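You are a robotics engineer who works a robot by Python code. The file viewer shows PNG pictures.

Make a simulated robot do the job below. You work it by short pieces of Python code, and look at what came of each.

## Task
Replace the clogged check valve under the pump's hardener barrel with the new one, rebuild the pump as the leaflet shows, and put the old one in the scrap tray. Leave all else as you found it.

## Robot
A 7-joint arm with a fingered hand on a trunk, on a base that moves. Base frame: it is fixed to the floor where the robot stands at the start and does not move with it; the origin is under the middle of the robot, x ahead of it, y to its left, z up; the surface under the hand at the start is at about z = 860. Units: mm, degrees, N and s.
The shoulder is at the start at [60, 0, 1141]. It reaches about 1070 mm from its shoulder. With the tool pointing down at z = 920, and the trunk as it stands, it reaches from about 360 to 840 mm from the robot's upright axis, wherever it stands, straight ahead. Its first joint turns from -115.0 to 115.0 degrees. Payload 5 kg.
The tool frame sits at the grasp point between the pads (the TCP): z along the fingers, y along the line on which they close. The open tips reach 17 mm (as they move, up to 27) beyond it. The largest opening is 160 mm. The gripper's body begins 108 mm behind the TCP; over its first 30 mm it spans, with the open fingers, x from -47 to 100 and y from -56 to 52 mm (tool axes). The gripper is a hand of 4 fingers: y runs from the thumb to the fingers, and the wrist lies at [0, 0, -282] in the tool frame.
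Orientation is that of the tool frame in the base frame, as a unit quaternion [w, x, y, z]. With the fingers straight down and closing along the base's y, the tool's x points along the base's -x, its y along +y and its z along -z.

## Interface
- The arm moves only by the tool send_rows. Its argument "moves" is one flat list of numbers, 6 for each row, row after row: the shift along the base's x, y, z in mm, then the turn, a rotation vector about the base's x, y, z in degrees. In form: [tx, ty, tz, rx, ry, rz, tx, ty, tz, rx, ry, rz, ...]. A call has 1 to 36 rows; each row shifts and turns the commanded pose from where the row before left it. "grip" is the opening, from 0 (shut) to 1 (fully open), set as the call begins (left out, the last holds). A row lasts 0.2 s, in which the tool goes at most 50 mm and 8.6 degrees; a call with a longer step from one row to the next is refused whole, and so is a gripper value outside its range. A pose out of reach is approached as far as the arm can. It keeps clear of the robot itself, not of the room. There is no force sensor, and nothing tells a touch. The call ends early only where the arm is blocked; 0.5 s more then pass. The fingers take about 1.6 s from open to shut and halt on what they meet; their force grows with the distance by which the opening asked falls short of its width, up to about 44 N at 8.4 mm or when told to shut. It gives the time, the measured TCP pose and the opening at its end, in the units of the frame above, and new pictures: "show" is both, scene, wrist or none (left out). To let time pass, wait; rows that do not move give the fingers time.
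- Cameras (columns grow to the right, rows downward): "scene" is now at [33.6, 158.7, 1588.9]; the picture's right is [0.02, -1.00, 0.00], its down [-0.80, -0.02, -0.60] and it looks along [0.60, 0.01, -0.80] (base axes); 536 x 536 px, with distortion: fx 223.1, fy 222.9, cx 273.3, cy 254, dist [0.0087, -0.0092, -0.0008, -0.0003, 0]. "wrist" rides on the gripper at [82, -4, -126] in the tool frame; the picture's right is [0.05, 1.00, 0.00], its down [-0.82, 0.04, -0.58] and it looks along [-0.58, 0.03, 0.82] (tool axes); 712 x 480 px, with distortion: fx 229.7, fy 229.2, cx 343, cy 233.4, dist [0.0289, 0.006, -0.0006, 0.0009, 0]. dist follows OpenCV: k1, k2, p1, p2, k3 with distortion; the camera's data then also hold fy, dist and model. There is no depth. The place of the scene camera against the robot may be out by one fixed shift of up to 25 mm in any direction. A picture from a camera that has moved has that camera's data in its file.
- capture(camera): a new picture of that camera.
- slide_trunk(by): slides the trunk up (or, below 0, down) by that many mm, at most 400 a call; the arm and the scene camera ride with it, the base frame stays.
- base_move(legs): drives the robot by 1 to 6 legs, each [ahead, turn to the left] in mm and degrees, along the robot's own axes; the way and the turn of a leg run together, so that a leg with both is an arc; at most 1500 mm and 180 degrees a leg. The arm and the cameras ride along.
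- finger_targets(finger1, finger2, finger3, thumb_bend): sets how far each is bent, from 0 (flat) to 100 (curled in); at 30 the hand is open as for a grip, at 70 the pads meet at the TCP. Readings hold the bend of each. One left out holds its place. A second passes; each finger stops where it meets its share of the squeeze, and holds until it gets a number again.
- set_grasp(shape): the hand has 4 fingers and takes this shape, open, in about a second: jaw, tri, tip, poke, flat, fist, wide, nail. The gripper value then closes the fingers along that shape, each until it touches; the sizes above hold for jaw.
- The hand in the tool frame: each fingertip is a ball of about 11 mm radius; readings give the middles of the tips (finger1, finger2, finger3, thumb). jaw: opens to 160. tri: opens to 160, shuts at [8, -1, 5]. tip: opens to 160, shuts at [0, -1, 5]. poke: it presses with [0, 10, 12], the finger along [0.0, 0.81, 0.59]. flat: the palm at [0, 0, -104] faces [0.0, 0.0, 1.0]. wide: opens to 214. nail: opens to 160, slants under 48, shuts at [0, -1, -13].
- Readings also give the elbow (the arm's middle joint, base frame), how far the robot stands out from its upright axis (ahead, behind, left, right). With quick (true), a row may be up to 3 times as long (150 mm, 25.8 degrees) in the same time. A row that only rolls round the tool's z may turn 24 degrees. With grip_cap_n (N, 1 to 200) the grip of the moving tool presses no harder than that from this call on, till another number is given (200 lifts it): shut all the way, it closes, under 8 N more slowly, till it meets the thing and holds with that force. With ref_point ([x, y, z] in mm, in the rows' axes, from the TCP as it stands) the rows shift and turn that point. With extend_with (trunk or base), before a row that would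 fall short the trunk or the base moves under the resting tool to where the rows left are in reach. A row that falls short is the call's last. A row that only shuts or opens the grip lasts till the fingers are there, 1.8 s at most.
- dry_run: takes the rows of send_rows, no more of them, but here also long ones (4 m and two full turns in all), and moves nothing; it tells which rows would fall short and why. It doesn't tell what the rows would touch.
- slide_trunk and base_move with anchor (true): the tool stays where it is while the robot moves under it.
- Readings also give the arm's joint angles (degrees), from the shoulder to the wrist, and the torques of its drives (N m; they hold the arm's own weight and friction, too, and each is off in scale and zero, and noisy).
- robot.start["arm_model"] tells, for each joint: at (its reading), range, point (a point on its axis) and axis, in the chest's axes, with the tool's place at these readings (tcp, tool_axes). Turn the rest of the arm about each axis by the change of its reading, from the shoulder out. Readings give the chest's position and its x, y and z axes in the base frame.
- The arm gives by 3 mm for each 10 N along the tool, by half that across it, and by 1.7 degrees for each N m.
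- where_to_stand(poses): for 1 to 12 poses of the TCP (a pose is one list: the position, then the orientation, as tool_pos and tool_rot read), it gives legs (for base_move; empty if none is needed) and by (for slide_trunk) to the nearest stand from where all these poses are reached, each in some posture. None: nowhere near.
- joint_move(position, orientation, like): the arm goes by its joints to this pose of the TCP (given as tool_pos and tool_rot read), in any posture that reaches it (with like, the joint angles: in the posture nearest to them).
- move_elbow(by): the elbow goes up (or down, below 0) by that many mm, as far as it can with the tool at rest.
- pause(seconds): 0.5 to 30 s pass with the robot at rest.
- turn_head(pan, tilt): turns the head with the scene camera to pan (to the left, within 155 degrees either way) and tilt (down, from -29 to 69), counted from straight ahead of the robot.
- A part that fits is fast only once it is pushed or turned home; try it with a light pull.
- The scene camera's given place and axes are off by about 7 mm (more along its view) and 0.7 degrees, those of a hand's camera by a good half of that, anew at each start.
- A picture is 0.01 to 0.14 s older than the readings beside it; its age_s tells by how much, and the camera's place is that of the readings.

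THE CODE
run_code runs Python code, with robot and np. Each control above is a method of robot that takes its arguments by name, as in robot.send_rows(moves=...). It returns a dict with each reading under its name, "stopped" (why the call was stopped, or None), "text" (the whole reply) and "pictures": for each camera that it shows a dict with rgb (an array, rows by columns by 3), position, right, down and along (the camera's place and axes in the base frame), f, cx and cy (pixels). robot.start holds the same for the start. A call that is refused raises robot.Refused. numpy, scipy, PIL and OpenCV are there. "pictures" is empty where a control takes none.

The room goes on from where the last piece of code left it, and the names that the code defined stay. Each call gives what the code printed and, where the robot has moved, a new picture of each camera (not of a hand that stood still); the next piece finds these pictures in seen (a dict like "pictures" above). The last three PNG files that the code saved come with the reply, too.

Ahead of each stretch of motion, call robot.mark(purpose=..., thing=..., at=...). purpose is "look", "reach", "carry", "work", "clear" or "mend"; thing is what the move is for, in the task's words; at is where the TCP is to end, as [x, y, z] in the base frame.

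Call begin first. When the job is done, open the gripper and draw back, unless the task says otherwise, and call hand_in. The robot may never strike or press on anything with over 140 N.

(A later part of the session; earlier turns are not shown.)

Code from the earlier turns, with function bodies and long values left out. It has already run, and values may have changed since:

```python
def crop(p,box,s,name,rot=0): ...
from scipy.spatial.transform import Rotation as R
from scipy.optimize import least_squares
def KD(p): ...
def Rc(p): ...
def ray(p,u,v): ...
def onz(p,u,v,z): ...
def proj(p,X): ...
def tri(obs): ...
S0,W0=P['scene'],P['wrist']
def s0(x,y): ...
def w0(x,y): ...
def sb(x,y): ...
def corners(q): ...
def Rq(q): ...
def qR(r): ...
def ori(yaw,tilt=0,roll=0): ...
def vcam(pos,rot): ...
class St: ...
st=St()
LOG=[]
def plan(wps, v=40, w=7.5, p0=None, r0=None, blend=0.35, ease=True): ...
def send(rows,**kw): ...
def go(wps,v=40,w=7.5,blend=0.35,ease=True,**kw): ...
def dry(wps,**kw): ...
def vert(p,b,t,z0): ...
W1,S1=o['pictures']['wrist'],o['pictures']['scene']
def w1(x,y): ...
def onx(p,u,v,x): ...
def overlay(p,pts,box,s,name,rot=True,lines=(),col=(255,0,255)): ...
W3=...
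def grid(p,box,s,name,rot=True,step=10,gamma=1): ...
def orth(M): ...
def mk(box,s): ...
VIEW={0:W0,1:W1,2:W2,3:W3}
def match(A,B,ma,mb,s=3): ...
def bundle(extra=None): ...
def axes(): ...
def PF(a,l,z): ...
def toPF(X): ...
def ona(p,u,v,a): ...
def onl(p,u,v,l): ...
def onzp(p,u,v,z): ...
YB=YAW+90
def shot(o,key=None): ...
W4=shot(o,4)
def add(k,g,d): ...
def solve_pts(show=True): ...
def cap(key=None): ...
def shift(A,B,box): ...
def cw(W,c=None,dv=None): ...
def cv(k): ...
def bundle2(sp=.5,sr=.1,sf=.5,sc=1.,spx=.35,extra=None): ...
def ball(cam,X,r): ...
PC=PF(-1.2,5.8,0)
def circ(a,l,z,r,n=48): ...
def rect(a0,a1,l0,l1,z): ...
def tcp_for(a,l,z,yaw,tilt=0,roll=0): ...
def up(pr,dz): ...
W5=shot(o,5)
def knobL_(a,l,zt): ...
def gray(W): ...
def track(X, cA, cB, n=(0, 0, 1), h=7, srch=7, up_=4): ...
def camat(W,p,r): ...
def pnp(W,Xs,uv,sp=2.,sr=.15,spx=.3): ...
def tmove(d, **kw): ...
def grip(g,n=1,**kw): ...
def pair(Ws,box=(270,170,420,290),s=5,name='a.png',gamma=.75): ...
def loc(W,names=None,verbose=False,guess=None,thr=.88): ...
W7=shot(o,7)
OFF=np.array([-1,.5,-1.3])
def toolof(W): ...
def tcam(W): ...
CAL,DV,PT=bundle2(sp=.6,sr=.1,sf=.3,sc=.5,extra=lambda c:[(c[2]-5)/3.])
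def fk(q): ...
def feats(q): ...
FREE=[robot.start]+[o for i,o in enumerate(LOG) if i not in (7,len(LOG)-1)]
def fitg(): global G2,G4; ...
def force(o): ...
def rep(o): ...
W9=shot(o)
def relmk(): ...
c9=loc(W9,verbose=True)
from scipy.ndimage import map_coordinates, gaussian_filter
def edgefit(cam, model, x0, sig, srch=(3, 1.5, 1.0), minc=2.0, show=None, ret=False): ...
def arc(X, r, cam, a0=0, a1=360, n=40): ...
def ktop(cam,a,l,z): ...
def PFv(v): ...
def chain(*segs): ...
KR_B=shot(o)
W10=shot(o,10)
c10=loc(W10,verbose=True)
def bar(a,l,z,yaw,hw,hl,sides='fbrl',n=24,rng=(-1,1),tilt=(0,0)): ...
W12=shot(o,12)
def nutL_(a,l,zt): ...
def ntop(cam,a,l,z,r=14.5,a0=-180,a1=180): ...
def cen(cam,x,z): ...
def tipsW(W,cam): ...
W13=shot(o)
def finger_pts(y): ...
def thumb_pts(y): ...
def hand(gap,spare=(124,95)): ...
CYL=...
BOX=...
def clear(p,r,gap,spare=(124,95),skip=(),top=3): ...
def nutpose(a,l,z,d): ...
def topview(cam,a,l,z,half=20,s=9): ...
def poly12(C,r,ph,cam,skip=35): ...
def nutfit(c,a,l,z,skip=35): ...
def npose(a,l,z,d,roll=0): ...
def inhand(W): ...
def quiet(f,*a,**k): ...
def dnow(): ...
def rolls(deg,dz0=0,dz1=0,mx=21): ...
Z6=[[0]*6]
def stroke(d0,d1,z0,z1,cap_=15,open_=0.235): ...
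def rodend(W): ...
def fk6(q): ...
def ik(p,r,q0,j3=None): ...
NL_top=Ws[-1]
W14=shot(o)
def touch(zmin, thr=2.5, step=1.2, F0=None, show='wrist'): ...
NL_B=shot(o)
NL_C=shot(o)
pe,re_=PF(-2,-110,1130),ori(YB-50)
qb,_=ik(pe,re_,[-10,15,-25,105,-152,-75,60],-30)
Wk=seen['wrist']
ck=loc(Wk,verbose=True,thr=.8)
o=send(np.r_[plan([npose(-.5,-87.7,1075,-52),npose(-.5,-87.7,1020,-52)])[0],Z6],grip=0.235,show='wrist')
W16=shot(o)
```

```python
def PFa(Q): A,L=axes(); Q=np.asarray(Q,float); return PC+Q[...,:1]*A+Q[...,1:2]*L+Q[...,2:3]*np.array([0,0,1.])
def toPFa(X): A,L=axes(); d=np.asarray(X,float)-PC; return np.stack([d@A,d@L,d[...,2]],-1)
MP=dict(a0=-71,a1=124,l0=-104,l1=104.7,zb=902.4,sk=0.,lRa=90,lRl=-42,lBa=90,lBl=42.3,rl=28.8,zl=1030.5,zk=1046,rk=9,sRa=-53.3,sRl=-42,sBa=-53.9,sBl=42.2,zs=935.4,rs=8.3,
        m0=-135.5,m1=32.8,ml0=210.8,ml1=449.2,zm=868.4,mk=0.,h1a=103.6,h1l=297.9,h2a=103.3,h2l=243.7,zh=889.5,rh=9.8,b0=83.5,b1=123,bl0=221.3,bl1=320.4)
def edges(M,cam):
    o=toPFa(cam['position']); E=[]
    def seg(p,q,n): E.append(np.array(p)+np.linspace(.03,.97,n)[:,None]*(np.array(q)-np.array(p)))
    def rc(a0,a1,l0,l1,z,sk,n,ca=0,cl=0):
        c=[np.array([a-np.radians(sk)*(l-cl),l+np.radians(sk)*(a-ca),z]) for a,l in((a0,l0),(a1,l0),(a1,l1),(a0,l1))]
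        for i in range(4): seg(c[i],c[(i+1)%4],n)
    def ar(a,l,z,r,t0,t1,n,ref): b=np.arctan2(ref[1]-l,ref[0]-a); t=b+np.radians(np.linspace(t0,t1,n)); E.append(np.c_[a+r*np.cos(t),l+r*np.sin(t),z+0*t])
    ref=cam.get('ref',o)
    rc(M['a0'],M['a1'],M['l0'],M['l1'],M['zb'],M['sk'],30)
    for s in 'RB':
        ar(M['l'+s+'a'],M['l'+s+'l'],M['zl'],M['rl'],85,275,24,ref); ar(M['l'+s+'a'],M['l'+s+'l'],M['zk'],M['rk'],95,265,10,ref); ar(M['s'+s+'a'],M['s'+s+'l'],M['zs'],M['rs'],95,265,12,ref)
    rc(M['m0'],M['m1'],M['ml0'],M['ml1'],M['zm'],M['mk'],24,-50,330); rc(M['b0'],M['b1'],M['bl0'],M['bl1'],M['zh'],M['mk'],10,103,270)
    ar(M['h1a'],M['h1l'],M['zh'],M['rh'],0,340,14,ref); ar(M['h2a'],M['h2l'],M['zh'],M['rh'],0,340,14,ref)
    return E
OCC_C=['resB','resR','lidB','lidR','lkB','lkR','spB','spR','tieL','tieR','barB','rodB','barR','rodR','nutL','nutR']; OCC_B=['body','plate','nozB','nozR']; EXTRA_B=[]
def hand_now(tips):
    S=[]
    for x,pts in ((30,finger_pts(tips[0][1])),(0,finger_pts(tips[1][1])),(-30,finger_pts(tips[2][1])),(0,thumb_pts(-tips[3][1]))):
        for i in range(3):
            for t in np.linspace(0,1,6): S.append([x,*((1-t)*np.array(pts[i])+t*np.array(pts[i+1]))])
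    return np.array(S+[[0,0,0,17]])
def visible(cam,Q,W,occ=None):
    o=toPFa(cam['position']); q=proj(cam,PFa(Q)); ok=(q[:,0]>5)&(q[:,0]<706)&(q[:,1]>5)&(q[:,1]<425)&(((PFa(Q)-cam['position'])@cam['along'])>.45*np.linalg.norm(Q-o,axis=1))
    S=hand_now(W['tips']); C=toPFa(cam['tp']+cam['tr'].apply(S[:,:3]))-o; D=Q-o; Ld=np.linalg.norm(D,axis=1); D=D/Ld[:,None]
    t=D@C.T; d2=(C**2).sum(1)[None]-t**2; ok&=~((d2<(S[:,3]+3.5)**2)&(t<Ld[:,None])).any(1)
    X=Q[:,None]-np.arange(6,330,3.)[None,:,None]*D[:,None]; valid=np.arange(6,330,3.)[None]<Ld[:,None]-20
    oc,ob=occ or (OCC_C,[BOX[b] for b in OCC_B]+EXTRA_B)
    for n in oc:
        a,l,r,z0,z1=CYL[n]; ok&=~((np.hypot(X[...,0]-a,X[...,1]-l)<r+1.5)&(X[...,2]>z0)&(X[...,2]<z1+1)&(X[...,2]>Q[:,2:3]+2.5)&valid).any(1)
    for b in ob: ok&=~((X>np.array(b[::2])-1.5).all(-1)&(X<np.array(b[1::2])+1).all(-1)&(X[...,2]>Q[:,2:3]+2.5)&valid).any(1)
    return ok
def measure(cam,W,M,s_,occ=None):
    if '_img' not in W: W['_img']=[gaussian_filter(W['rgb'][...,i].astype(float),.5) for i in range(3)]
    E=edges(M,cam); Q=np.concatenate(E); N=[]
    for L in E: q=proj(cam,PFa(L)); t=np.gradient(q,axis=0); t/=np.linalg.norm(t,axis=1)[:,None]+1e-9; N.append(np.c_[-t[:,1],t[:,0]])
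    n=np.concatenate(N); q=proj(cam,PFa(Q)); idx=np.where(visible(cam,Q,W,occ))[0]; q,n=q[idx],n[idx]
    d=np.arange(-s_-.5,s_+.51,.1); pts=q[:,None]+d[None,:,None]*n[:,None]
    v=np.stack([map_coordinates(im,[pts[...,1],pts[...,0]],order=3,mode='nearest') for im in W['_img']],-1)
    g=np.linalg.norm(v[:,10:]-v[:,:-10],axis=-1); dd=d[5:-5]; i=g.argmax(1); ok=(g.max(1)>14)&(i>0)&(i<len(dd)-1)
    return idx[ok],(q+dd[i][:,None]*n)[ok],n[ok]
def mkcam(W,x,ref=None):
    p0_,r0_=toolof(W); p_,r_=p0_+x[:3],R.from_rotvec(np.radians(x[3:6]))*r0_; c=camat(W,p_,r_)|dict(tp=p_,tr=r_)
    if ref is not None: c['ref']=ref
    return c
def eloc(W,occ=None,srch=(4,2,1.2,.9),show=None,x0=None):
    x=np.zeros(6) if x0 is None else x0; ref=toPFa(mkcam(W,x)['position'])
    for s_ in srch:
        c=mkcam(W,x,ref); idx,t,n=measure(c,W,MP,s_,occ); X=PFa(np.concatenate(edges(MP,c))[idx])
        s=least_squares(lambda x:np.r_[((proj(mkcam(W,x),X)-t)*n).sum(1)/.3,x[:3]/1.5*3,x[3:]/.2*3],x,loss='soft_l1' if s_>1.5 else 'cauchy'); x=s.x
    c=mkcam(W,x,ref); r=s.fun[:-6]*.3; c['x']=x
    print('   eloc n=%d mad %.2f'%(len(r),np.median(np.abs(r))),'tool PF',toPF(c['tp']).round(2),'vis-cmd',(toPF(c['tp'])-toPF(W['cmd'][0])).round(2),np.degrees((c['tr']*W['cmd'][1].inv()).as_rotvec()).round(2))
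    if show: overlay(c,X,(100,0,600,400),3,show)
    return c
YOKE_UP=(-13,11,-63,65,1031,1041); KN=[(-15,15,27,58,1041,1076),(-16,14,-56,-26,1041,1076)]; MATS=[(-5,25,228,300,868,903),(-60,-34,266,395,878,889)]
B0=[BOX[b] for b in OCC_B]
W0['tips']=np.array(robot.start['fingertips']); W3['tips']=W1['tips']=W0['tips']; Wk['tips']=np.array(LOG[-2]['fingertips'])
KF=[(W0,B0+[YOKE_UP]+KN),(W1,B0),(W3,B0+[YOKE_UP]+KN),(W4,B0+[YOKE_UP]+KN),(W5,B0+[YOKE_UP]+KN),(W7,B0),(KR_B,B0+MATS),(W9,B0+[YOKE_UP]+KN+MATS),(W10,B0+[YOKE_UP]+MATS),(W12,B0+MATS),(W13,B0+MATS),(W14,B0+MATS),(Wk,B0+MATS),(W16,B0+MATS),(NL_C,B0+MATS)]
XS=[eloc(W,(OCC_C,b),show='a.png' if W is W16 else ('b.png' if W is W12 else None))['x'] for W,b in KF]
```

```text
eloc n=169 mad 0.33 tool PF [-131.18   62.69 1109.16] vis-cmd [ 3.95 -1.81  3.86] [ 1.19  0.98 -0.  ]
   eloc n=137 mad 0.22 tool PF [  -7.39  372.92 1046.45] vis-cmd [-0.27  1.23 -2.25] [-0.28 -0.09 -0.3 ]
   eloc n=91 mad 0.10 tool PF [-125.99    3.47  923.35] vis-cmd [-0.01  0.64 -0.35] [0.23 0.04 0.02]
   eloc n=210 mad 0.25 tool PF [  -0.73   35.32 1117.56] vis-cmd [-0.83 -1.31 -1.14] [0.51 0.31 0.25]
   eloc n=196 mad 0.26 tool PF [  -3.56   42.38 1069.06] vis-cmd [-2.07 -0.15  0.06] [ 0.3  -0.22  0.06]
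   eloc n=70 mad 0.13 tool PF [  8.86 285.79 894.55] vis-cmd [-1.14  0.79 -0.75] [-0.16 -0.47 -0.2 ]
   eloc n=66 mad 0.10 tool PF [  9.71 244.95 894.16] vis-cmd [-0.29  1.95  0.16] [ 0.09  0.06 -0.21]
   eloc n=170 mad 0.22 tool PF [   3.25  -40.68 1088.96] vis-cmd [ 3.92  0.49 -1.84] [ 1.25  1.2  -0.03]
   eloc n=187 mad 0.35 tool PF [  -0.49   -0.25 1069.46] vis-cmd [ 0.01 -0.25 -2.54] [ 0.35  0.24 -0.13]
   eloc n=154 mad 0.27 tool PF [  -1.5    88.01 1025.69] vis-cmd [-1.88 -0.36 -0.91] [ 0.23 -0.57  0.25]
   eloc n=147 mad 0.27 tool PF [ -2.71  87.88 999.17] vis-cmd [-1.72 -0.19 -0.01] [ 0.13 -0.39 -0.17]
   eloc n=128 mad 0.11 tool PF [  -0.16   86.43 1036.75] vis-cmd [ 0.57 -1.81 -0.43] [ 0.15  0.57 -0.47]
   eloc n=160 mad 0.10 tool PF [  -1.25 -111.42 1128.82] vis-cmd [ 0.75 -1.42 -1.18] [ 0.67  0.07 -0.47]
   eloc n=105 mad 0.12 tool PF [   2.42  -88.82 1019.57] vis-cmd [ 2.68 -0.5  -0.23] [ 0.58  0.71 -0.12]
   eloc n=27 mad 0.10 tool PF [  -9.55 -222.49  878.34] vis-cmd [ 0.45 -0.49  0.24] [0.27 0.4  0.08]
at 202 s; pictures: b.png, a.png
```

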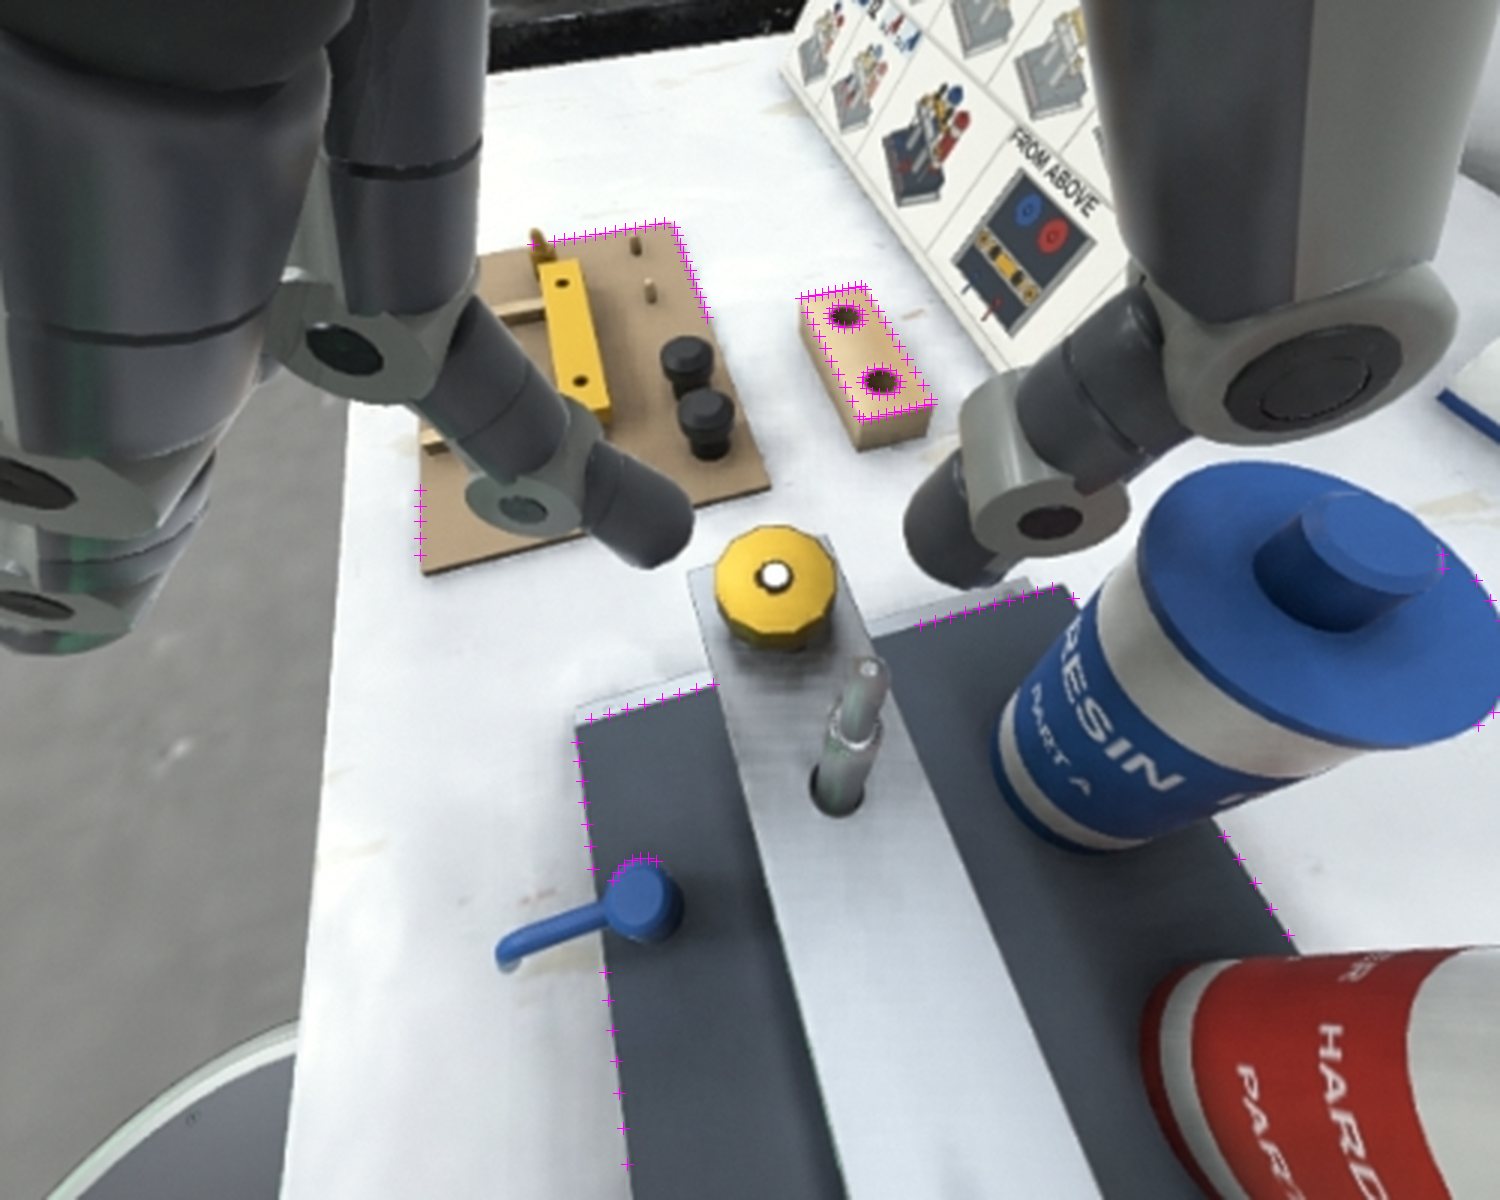

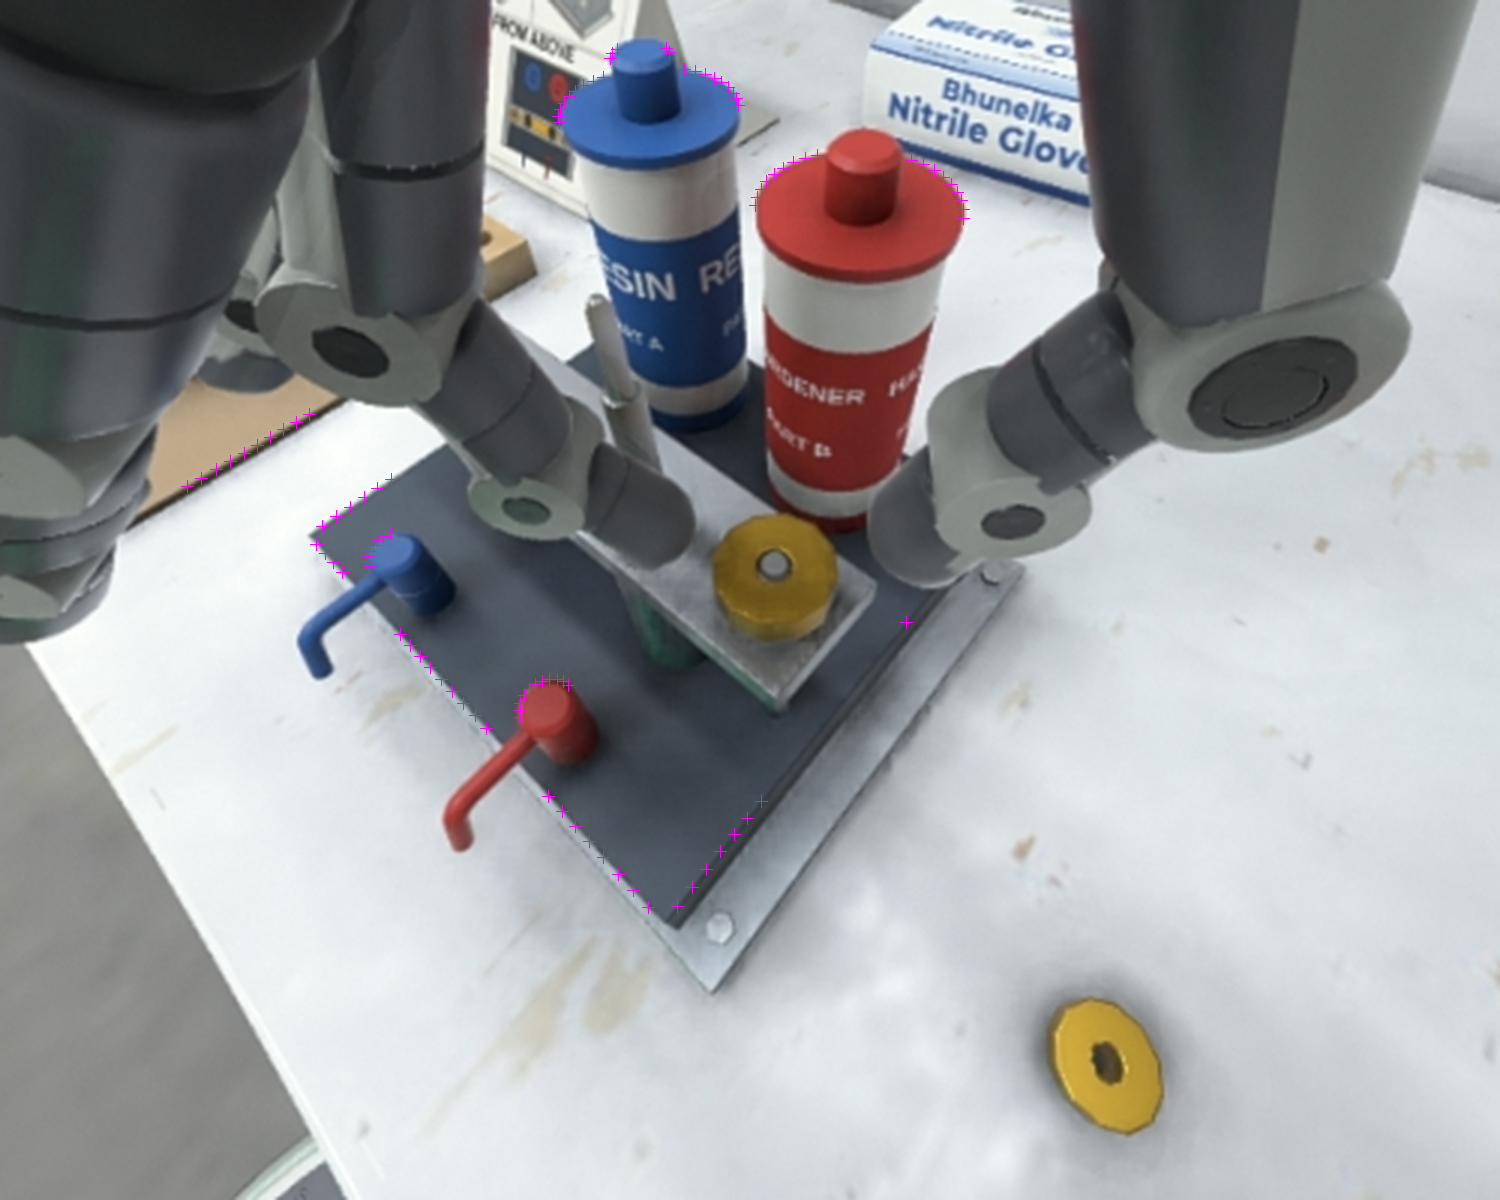

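```python
MP.update(zb0=872,zt=865.2,zl0=1027.5,bias=0.,bk=0.)
def edges(M,cam):
    ref=cam.get('ref',None); ref=toPFa(cam['position']) if ref is None else ref; E=[]
    def seg(p,q,n): E.append(np.array(p)+np.linspace(.04,.96,n)[:,None]*(np.array(q)-np.array(p)))
    def rc(a0,a1,l0,l1,z,zlow,sk,n,face,ca=0,cl=0):
        c=[np.array([a-np.radians(sk)*(l-cl),l+np.radians(sk)*(a-ca),0]) for a,l in((a0,l0),(a1,l0),(a1,l1),(a0,l1))]
        for i,f in enumerate((ref[1]<face[2],ref[0]>face[1],ref[1]>face[3],ref[0]<face[0])):
            h=np.array([0,0,zlow if f else z]); seg(c[i]+h,c[(i+1)%4]+h,n)
    def ar(a,l,z,r,t0,t1,n): b=np.arctan2(ref[1]-l,ref[0]-a); t=b+np.radians(np.linspace(t0,t1,n)); E.append(np.c_[a+r*np.cos(t),l+r*np.sin(t),z+0*t])
    rc(M['a0'],M['a1'],M['l0'],M['l1'],M['zb'],M['zb0'],M['sk'],30,(-71,124,-104,104.7))
    for s in 'RB':
        ar(M['l'+s+'a'],M['l'+s+'l'],M['zl'],M['rl'],90,270,24); ar(M['l'+s+'a'],M['l'+s+'l'],M['zl0'],M['rl'],-70,70,16); ar(M['s'+s+'a'],M['s'+s+'l'],M['zs'],M['rs'],100,260,12)
    rc(M['m0'],M['m1'],M['ml0'],M['ml1'],M['zm'],M['zt'],M['mk'],24,(-135.5,32.8,210.8,449.2),-50,330); rc(M['b0'],M['b1'],M['bl0'],M['bl1'],M['zh'],M['zt'],M['bk'],10,(83.5,123,221.3,320.4),103,270)
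    ar(M['h1a'],M['h1l'],M['zh'],M['rh'],0,340,14); ar(M['h2a'],M['h2l'],M['zh'],M['rh'],0,340,14)
    return E
def measure(cam,W,M,s_,occ=None):
    if '_lin' not in W: W['_lin']=[gaussian_filter((W['rgb'][...,i]/255.)**2.2,.5) for i in range(3)]
    E=edges(M,cam); Q=np.concatenate(E); N=[]
    for L in E: q=proj(cam,PFa(L)); t=np.gradient(q,axis=0); t/=np.linalg.norm(t,axis=1)[:,None]+1e-9; N.append(np.c_[-t[:,1],t[:,0]])
    n=np.concatenate(N); q=proj(cam,PFa(Q)); idx=np.where(visible(cam,Q,W,occ))[0]; q,n=q[idx],n[idx]
    d=np.arange(-s_-.5,s_+.51,.1); pts=q[:,None]+d[None,:,None]*n[:,None]
    v=np.stack([map_coordinates(im,[pts[...,1],pts[...,0]],order=3,mode='nearest') for im in W['_lin']],-1); v=np.maximum(v,0)**(1/1.6)
    G=v[:,10:]-v[:,:-10]; g=np.linalg.norm(G,axis=-1); dd=d[5:-5]; i=g.argmax(1); ok=(g.max(1)>.06)&(i>0)&(i<len(dd)-1)
    sg=np.sign(G[np.arange(len(i)),i].sum(-1))
    return idx[ok],(q+dd[i][:,None]*n)[ok],(n*sg[:,None])[ok]
def eloc(W,occ=None,srch=(3.5,2,1.2,.9),show=None,x0=None,sr=.1):
    x=np.zeros(6) if x0 is None else x0; ref=toPFa(mkcam(W,x)['position'])
    for s_ in srch:
        c=mkcam(W,x,ref); idx,t,n=measure(c,W,MP,s_,occ); X=PFa(np.concatenate(edges(MP,c))[idx])
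        s=least_squares(lambda x:np.r_[(((proj(mkcam(W,x),X)-t)*n).sum(1)-MP['bias'])/.25,x[:3]/W.get('sp',1.)*2,x[3:]/sr*2],x,loss='soft_l1',f_scale=1.5); x=s.x
    c=mkcam(W,x,ref); r=s.fun[:-6]*.25; c['x']=x
    print('   eloc n=%d mad %.2f'%(len(r),np.median(np.abs(r))),'tool PF',toPF(c['tp']).round(2),'vis-cmd',(toPF(c['tp'])-toPF(W['cmd'][0])).round(2),np.degrees((c['tr']*W['cmd'][1].inv()).as_rotvec()).round(2))
    if show: overlay(c,X,(100,0,600,400),3,show)
    return c
keys=list(MP); XS=np.zeros((len(KF),6)); REF=[toPFa(mkcam(W,np.zeros(6))['position']) for W,_ in KF]; M0=dict(MP)
CAL0=CAL.copy()
for s_ in (3,2,1.3,1.0):
    ms=[measure(mkcam(W,XS[j],REF[j]),W,MP,s_,(OCC_C,b)) for j,(W,b) in enumerate(KF)]
    def res(v):
        global CAL
        M=dict(zip(keys,v[:len(keys)])); X=v[len(keys):-5].reshape(-1,6); r=[]; CAL=CAL0.copy(); CAL[[0,1,3,4,5]]+=v[-5:]
        for j,(W,b) in enumerate(KF):
            c=mkcam(W,X[j],REF[j]); idx,t,n=ms[j]; r.append((((proj(c,PFa(np.concatenate(edges(M,c))[idx]))-t)*n).sum(1)-M['bias'])/.25)
        sp=np.array([2. if (W is Wk or W is W16) else .7 for W,_ in KF])[:,None]
        return np.concatenate(r+[(X[:,:3]/sp*2).ravel(),(X[:,3:]/.1*2).ravel(),(v[:len(keys)]-[M0[k] for k in keys])/3,v[-5:]/[1,1,.15,.15,.15]])
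    v0=np.r_[[MP[k] for k in keys],XS.ravel(),(CAL-CAL0)[[0,1,3,4,5]]]
    s=least_squares(lambda d:res(v0+d),0*v0,loss='soft_l1',f_scale=1.5,max_nfev=6); v=v0+s.x; r=res(v)
    MP.update(zip(keys,v[:len(keys)])); XS=v[len(keys):-5].reshape(-1,6); print(s_,len(r),'mad',np.median(np.abs(r))*.25)
print({k:round(float(x),2) for k,x in MP.items()}); print(CAL0,CAL)
for j,(W,b) in enumerate(KF): c=mkcam(W,XS[j]); print(j,len(ms[j][0]),XS[j].round(2),'vis-cmd',(toPF(c['tp'])-toPF(W['cmd'][0])).round(2))
```

```text
3 2444 mad 0.12116588361912968
2 2563 mad 0.10501265866820086
1.3 2584 mad 0.10325484364180944
1.0 2577 mad 0.10890175018095087
{'a0': -70.25, 'a1': 124.92, 'l0': -105.33, 'l1': 104.81, 'zb': 901.93, 'sk': 0.31, 'lRa': 89.99, 'lRl': -41.91, 'lBa': 89.61, 'lBl': 42.06, 'rl': 28.86, 'zl': 1032.72, 'zk': 1046.0, 'rk': 9.0, 'sRa': -54.02, 'sRl': -42.62, 'sBa': -54.41, 'sBl': 41.56, 'zs': 934.97, 'rs': 8.12, 'm0': -137.18, 'm1': 33.61, 'ml0': 209.65, 'ml1': 450.69, 'zm': 868.1, 'mk': 0.19, 'h1a': 103.42, 'h1l': 297.54, 'h2a': 103.6, 'h2l': 243.35, 'zh': 889.0, 'rh': 9.04, 'b0': 83.52, 'b1': 123.5, 'bl0': 220.45, 'bl1': 320.21, 'zb0': 872.06, 'zt': 863.25, 'zl0': 1028.72, 'bias': 0.06, 'bk': 0.31}
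[-1.27  1.68  3.46 -0.44  0.05 -0.19 -0.06 -0.15 -0.23] [-0.19  1.08  3.46 -0.56 -0.05 -0.18 -0.06 -0.15 -0.23]
0 191 [-0.45 -0.32  0.26 -0.03 -0.06 -0.05] vis-cmd [-0.26  0.03  0.47]
1 155 [ 0.01 -0.01  0.57 -0.06  0.05 -0.06] vis-cmd [ 0.25 -0.02  0.84]
2 106 [-0.38  0.5  -0.55  0.1  -0.08 -0.06] vis-cmd [-0.56  0.21 -0.43]
3 247 [ 0.2  -0.24 -0.   -0.01  0.    0.12] vis-cmd [ 0.07 -0.41 -0.37]
4 229 [-0.46  0.51  0.28 -0.11 -0.    0.07] vis-cmd [0.04 0.27 0.7 ]
5 86 [-0.34  0.42 -0.27 -0.14 -0.04 -0.15] vis-cmd [-0.13  0.61 -0.27]
6 74 [ 0.25 -0.37  1.1  -0.06 -0.   -0.03] vis-cmd [0.36 0.16 1.56]
7 198 [ 0.64  0.35 -0.46 -0.05  0.06  0.02] vis-cmd [ 1.29  0.76 -0.11]
8 233 [ 0.08  0.18 -0.92  0.05  0.07 -0.03] vis-cmd [-0.2   0.67 -0.61]
9 202 [ 0.75  0.   -0.04  0.09  0.11  0.02] vis-cmd [ 0.61  0.09 -0.07]
10 177 [ 0.32 -0.32  0.33  0.06 -0.05  0.02] vis-cmd [0.07 0.03 0.25]
11 154 [-0.45 -1.28 -0.1   0.    0.06  0.07] vis-cmd [-0.   -1.58  0.3 ]
12 196 [ 1.32 -0.74 -0.08  0.15 -0.03  0.  ] vis-cmd [ 2.12 -0.29  0.13]
13 165 [ 2.06 -1.01  0.37 -0.07 -0.05  0.01] vis-cmd [ 2.92 -0.12  0.87]
14 28 [-0.26  0.55 -0.08 -0.01  0.02  0.03] vis-cmd [-0.2   0.18  0.09]
at 202 s; pictures: none, as the robot has not moved
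```

```python
dz0=PFv([2.4,-.2,.3]); st.p=st.p+dz0; W16['cmd']=(W16['cmd'][0]+dz0,W16['cmd'][1])
EXTRA_B[:]=MATS; OCC_C.remove('nutL')
c16=eloc(W16); nutfit(c16,-.3,-88,1004.2,0)
CK={}
for j,nm in ((7,'9'),(8,'10'),(9,'12'),(10,'13'),(12,'k'),(4,'5'),(3,'4')): CK[nm]=mkcam(KF[j][0],XS[j])
for nm in ('9','10','k'): nutfit(CK[nm],-.3,-88,1004.2,0)
for nm in ('12','13'): nutfit(CK[nm],-.8,88,1004.2,0)
print('in hand'); inhand(NL_top); inhand(LOG[[o['time'] for o in LOG].index(86.5)]['pictures']['wrist'])
for d in (-54,-40,20,35,54): print(d,clear(*npose(-.1,-88,1002.8,d),37,skip=('nutR','plate','tieR'),top=2))
```

```text
eloc n=164 mad 0.07 tool PF [   2.66  -88.41 1020.67] vis-cmd [0.52 0.1  0.57] [0.14 0.1  0.09]
nut [ -0.16 -88.79  14.89] angle 29.2 rod end above nut 1.01 r 2.92
nut [ -0.21 -88.78  15.3 ] angle 29.6 rod end above nut 3.10 r 2.99
nut [ -0.25 -88.62  14.51] angle 0.6 rod end above nut -6.35 r 3.07
nut [  0.51 -88.3   14.9 ] angle 2.4 rod end above nut 0.08 r 2.91
nut [-0.91 87.34 14.92] angle 29.8 rod end above nut 0.36 r 3.00
nut [-0.97 86.7  14.41] angle 16.5 rod end above nut 1.14 r 3.03
in hand
nut [-0.22  0.79 14.96] angle 12.8 rod end above nut 0.00 r 3.10
nut [-0.06 -0.64 14.72] angle 18.4 rod end above nut 0.57 r 3.05
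-54 [(11.1, 'rodR', 'f2_0'), (15.4, 'barR', 'f2_0')]
-40 [(19.4, 'barR', 'f2_0'), (20.1, 'rodR', 'f3_2')]
20 [(8.5, 'lidR', 'th_1'), (13.2, 'resR', 'th_1')]
35 [(8.6, 'lidR', 'th_1'), (13.3, 'resR', 'th_1')]
54 [(9.5, 'rodR', 'th_0'), (16.6, 'barR', 'th_0')]
at 202 s; pictures: none, as the robot has not moved
```

```python
NRx=(-.15,-88.6); NLx=(-.95,87.2)
robot.mark(purpose='work',thing='right nut',at=[round(x) for x in PF(*NRx,1003)])
o=send(np.r_[plan([(PF(NRx[0]-.4,NRx[1]-.1,1002.3),ori(YB-53))],v=9)[0],Z6],show='wrist'); Wa=shot(o); ca=eloc(Wa); inhand(Wa)
o=send(Z6+rolls(106,0,.4)+Z6,grip=0,grip_cap_n=15,show='wrist'); Wb=shot(o); cb=eloc(Wb); inhand(Wb); print(o['joint angles']); nR=1
pair([Wa,Wb],box=(270,180,410,280),s=5.5)
```

```text
t 203.0 cmd PF [  -0.6  -88.7 1002.3] err [-0.6  0.1  1.3] gap 37.7 Fup [0.4, 1.2] J7 67.4 T567 [0.14, 0.03, -0.06] T1 0.57 stop None
   cam-tool err [-1.93 -0.76  1.55] [0.21 0.06 0.04] PF [  -2.2  -89.9 1003.8] tips [[29.8, 125.2, -15.0], [0.7, 29.0, 7.6], [-29.8, 121.1, -11.1], [0.8, -31.4, 4.2]] bend [1.0, 61.0, 4.0, 60.0]
   eloc n=136 mad 0.06 tool PF [  -1.09  -89.34 1003.17] vis-cmd [-0.54 -0.64  0.87] [0.12 0.07 0.07]
nut [ 0.02  0.82 14.86] angle 22.8 rod end above nut 1.09 r 2.92
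t 205.5 cmd PF [  -0.6  -88.7 1002.7] err [ 1.6 -0.6  2. ] gap 25.5 Fup [-0.3, 9.5] J7 -34.9 T567 [0.82, -1.35, -0.09] T1 -1.01 stop None
   cam-tool err [ 0.69 -0.84  0.53] [-0.23 -0.12  0.44] PF [   0.3  -89.3 1003.2] tips [[30.1, 95.9, 2.9], [-0.1, 21.2, 6.4], [-29.7, 103.2, 2.3], [0.6, -26.2, 3.9]] bend [26.0, 65.0, 18.0, 63.0]
   eloc n=122 mad 0.06 tool PF [   0.76  -90.3  1002.73] vis-cmd [ 1.31 -1.6   0.03] [-0.18 -0.14 -0.09]
nut [ 1.59  1.46 14.79] angle 18.2 rod end above nut 0.21 r 3.03
[-5.1, 13.6, -14.3, 116.9, -160.3, -58.1, -34.9]
at 205 s; pictures: scene, wrist, a.png
```

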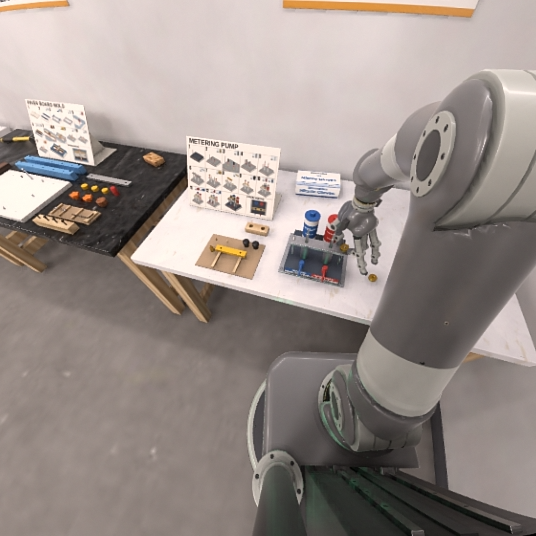

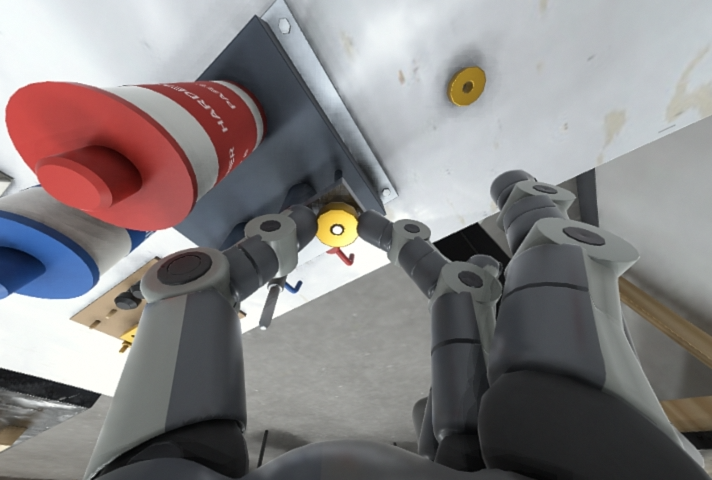

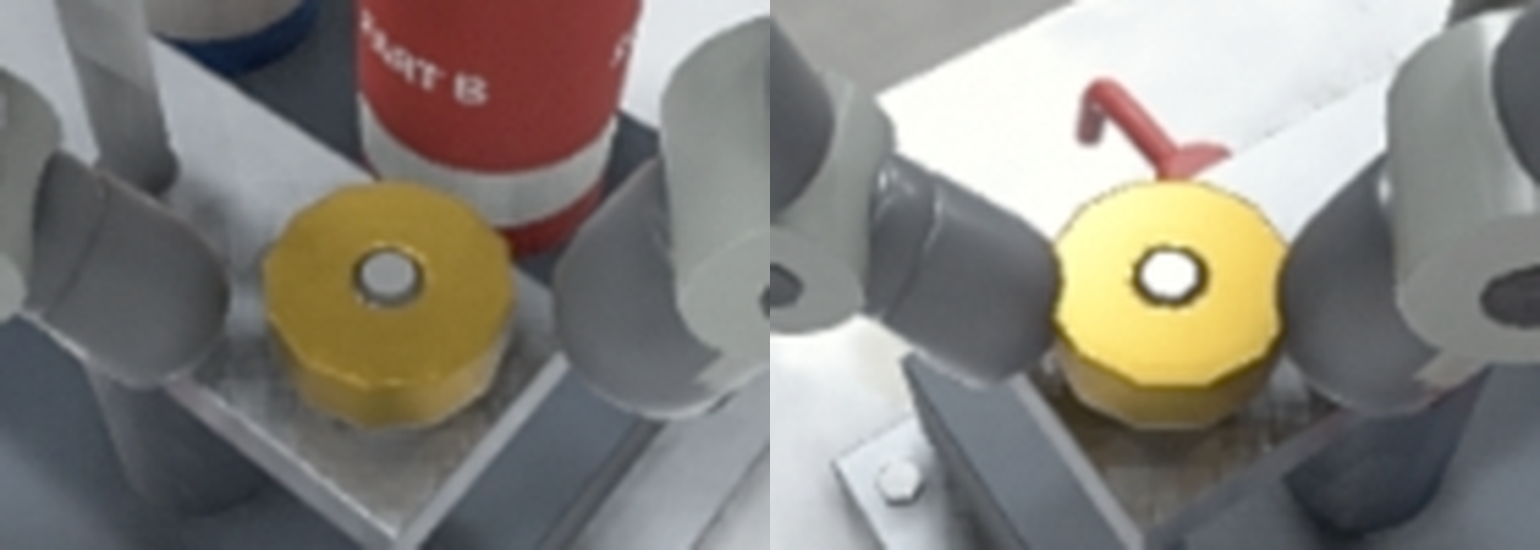

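```python
def stroke(d0,d1,z0,z1,cap_=15,open_=0.235):
    dzo=z0-st.p[2]
    o=quiet(send,Z6+rolls(d0-dnow(),max(dzo,0),min(dzo,0)),grip=open_); Fa=np.array(force(o)); Ta=o['joint torques'][4:]
    if o['stopped']: print(o['text']); return o
    o=quiet(send,Z6+rolls(d1-d0,0,z1-z0)+Z6,grip=0,grip_cap_n=cap_,show='wrist')
    W=quiet(shot,o); print('t',o['time'],'z',round(st.p[2],1),'back',Fa,Ta,'end',np.array(force(o)),o['joint torques'][4:],'J3,5',o['joint angles'][2:5:2],o['stopped'],end=' | '); inhand(W); return o
Ws=[]
for i in range(2):
    z0=1003.3+.35*i; o=stroke(-53,52,z0,z0+.4); Ws.append(o['pictures']['wrist']); nR+=1; eloc(Ws[-1])
pair(Ws,box=(270,180,410,280),s=5.5)
```

```text
t 211.2 z 1003.7 back [1.3 0.9] [0.1, -0.08, -0.01] end [-3.6  4.3] [-0.38, -1.19, -0.1] J3,5 [-14.2, -160.3] None | nut [ 1.08 -0.33 14.84] angle 28.5 rod end above nut -0.22 r 3.02
   eloc n=123 mad 0.07 tool PF [  -0.3   -89.17 1003.72] vis-cmd [ 0.25 -0.47  0.02] [-0.18 -0.27 -0.02]
t 216.6 z 1004.0 back [-2.3  0.9] [-0.01, 0.04, -0.05] end [-2.4  7.1] [0.24, -1.59, -0.08] J3,5 [-14.2, -160.5] None | nut [ 0.94  0.97 14.86] angle 11.9 rod end above nut -0.51 r 3.04
   eloc n=112 mad 0.07 tool PF [   0.9   -89.73 1004.05] vis-cmd [ 1.45 -1.03  0.  ] [-0.35 -0.13 -0.51]
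at 217 s; pictures: scene, wrist, a.png
```

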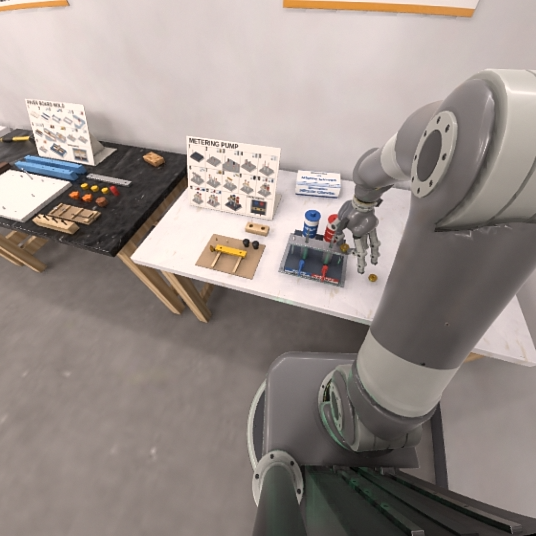

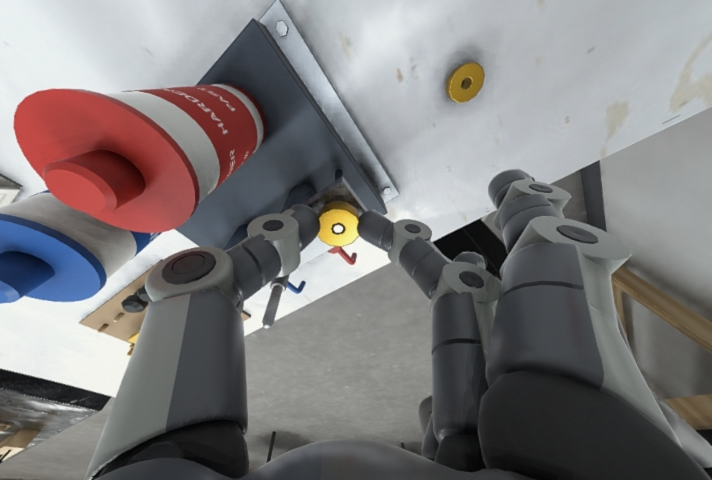

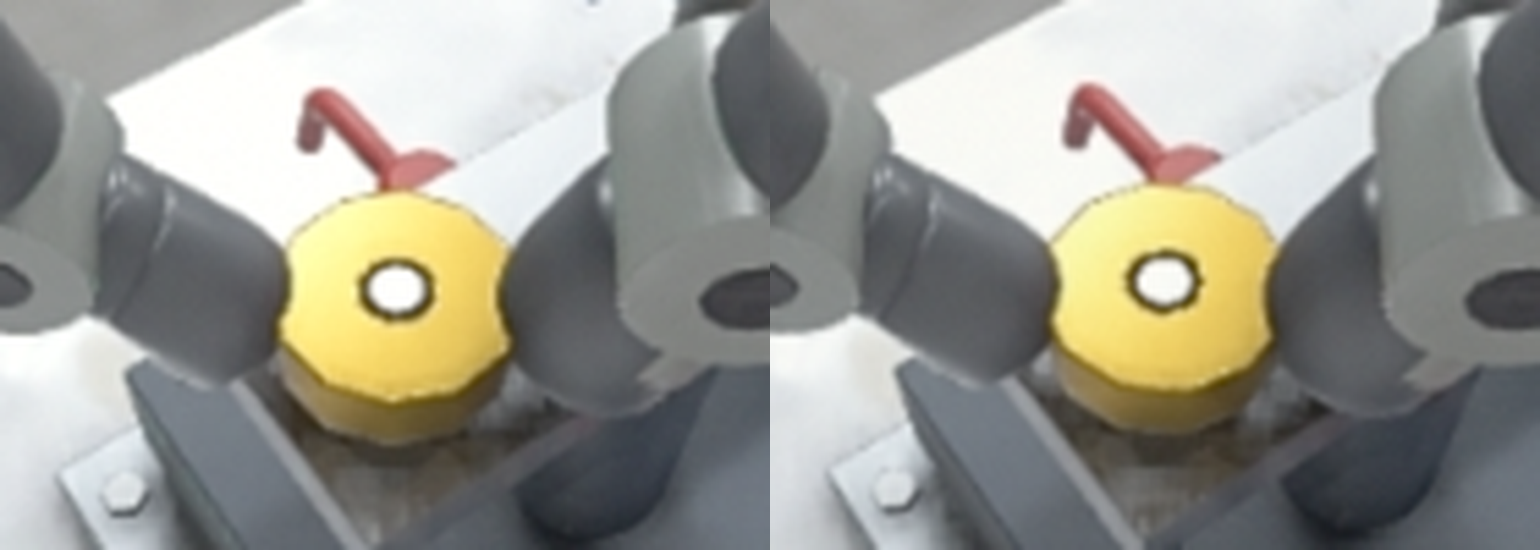

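```python
def stroke(d0,d1,z0,z1,cap_=15,open_=0.235,xy=(0,0)):
    dzo=z0-st.p[2]; rows=np.array(Z6+rolls(d0-dnow(),max(dzo,0),min(dzo,0)),float); rows[-1,:3]+=PFv([xy[0],xy[1],0])
    o=quiet(send,rows,grip=open_); Fa=np.array(force(o))
    if o['stopped']: print(o['text']); return o
    o=quiet(send,Z6+rolls(d1-d0,0,z1-z0)+Z6,grip=0,grip_cap_n=cap_,show='wrist')
    W=quiet(shot,o); print('t',o['time'],'z',round(st.p[2],1),'back',Fa,'end',np.array(force(o)),o['joint torques'][4:],o['stopped'],end=' | '); inhand(W); return o
Ws=[]
for i in range(9):
    z0=1002.6+.35*nR; o=stroke(-53,52,z0,z0+.4,xy=(.8,.6) if i==0 else (0,0)); Ws.append(o['pictures']['wrist']); nR+=1
    if o['stopped'] or abs(o['joint torques'][5])>2.5: break
print(nR); pair(Ws[-3:],box=(290,180,390,280),s=5)
```

```text
t 222.5 z 1004.0 back [ 0.7 -0.1] end [-0.1  3. ] [0.42, -0.68, -0.07] None | nut [ 1.27 -0.01 14.86] angle 26.2 rod end above nut -0.81 r 3.02
t 227.7 z 1004.4 back [0.3 0.8] end [-3.8  2.5] [-0.28, -0.77, -0.08] None | nut [ 0.96  0.22 14.81] angle 12.2 rod end above nut -0.94 r 3.07
t 233.2 z 1004.8 back [-1.1 -0.2] end [-4.4  2.8] [0.14, -0.66, -0.09] None | nut [ 0.59  0.14 14.91] angle 28.3 rod end above nut -1.37 r 3.02
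t 238.8 z 1005.1 back [ 0.3 -0.3] end [-1.3  6.6] [0.53, -0.59, -0.07] None | nut [ 1.09  0.32 14.74] angle 15.2 rod end above nut -1.47 r 2.99
t 244.3 z 1005.4 back [0.8 1.1] end [-2.   1.2] [-0.13, -0.75, -0.03] None | nut [ 0.82  0.06 14.88] angle 1.8 rod end above nut -1.96 r 2.96
t 250.0 z 1005.8 back [-2.6  0.8] end [-4.5  1.9] [0.27, -0.53, -0.03] None | nut [ 0.57  0.14 14.86] angle 20.9 rod end above nut -2.37 r 3.00
t 255.5 z 1006.2 back [-1.6  0.6] end [-1.1  5. ] [-0.38, -0.62, -0.02] None | nut [ 0.82 -0.06 15.01] angle 19.2 rod end above nut -2.47 r 2.92
t 260.9 z 1006.5 back [-0.8  0.1] end [-2.3  3.3] [0.16, -0.68, -0.01] None | nut [ 0.47  0.54 14.93] angle 25.6 rod end above nut 0.76 r 3.58
t 266.6 z 1006.8 back [0.4 0.1] end [-4.5  1.6] [0.46, -0.66, -0.06] None | nut [ 1.27  0.23 14.84] angle 14.6 rod end above nut -3.05 r 2.78
12
at 267 s; pictures: scene, wrist, a.png
```

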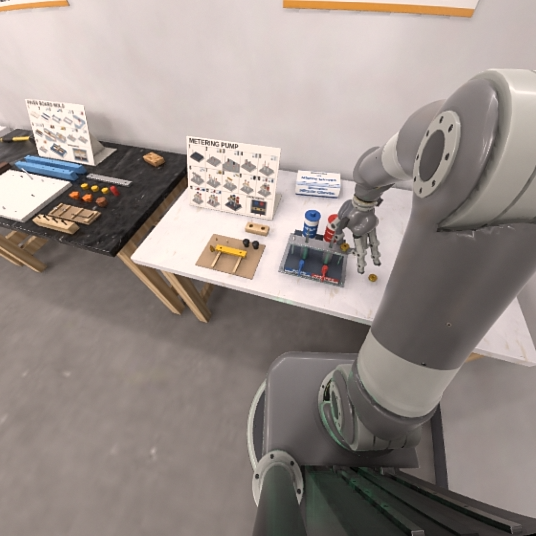

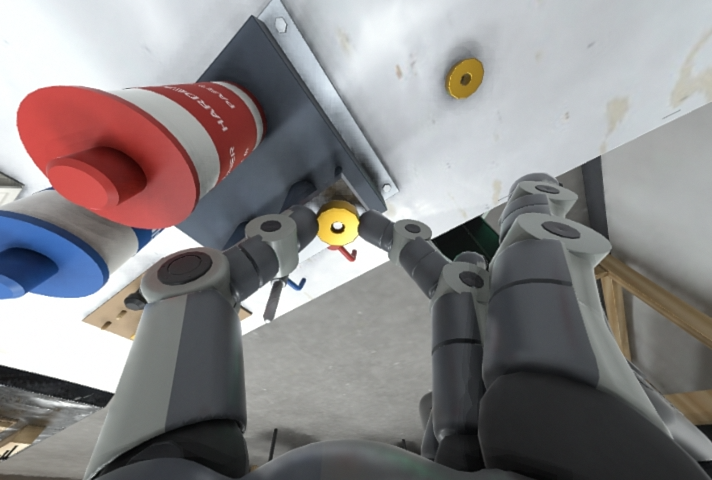

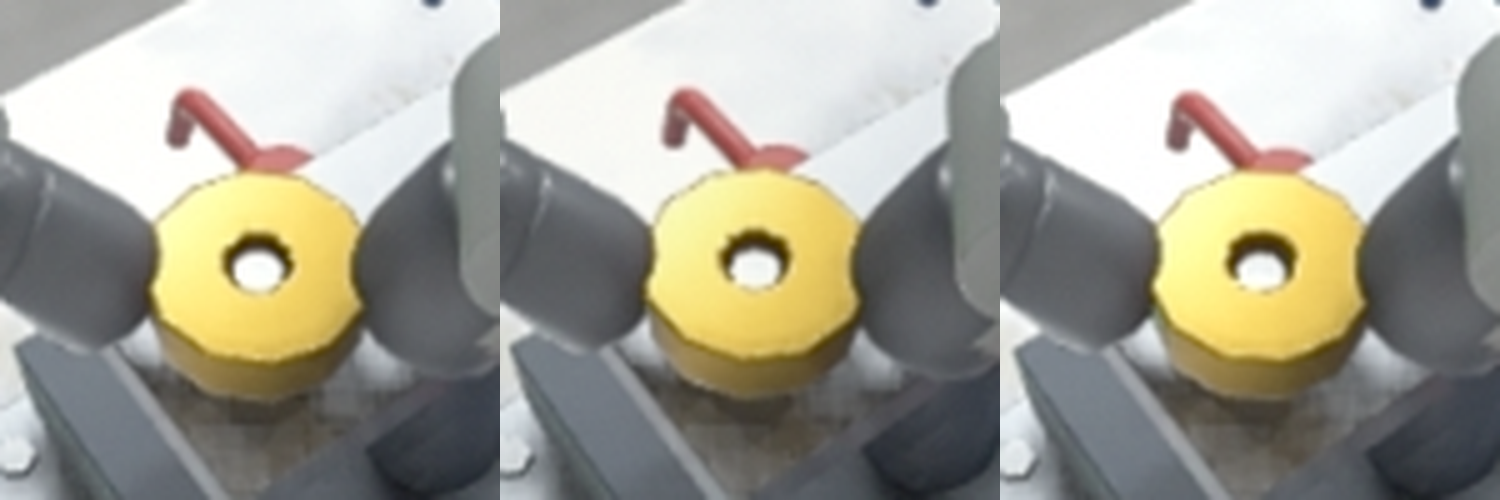

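```python
Ws=[]
for i in range(4):
    z0=min(1002.3+.35*nR,1007.0); o=stroke(-53,52,z0,z0+2.0); Ws.append(o['pictures']['wrist']); nR+=1
    if o['stopped'] or force(o)[0]>-4.2: break
print(nR); pair(Ws[-3:],box=(290,180,390,280),s=5)
```

```text
t 272.4 z 1008.5 back [0.4 1.2] end [-6.2  0.8] [0.57, -0.62, -0.03] None | nut [ 1.34  0.23 14.87] angle 0.6 rod end above nut -3.11 r 2.58
t 277.9 z 1008.8 back [1.4 0.1] end [-2.4  3. ] [-0.07, -0.46, 0.05] None | nut [ 1.04  1.62 14.65] angle 19.5 rod end above nut 0.40 r 3.58
14
at 278 s; pictures: scene, wrist, a.png
```

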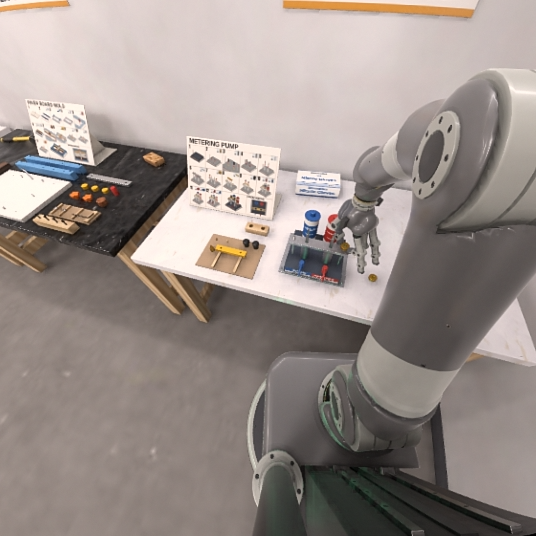

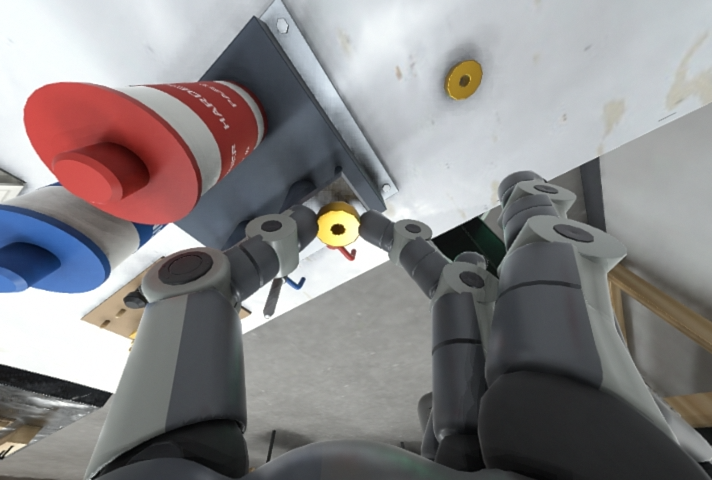

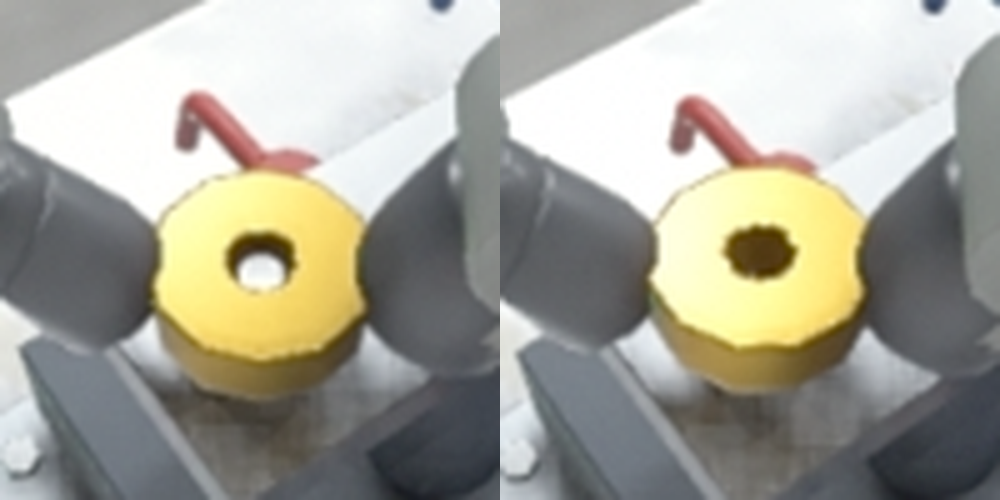

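```python
robot.mark(purpose='carry',thing='right nut',at=[round(x) for x in PF(-10,-270,879)])
o=send([[0,0,dz,0,0,0] for dz in (1.5,2,3,4,5,5,3,0)],show='wrist'); W17=shot(o); inhand(W17)
pair([Ws[-1],W17,W14],box=(290,170,390,280),s=5)
```

```text
t 279.6 cmd PF [   0.3  -88.1 1032.4] err [-1.6  0.3  0.2] gap 25.8 Fup [0.4, -0.4] J7 -30.8 T567 [-0.1, -0.06, -0.03] T1 0.35 stop None
   cam-tool err [-2.25  0.85  1.22] [-0.13 -0.1   0.01] PF [  -2.1  -87.8 1033.6] tips [[30.0, 101.1, 3.0], [0.0, 21.8, 5.8], [-30.4, 96.0, 4.0], [0.0, -24.2, 3.3]] bend [22.0, 65.0, 26.0, 63.0]
nut [ 1.26  1.63 14.76] angle 22.0 rod end above nut 0.99 r 3.24
at 280 s; pictures: scene, wrist, a.png
```

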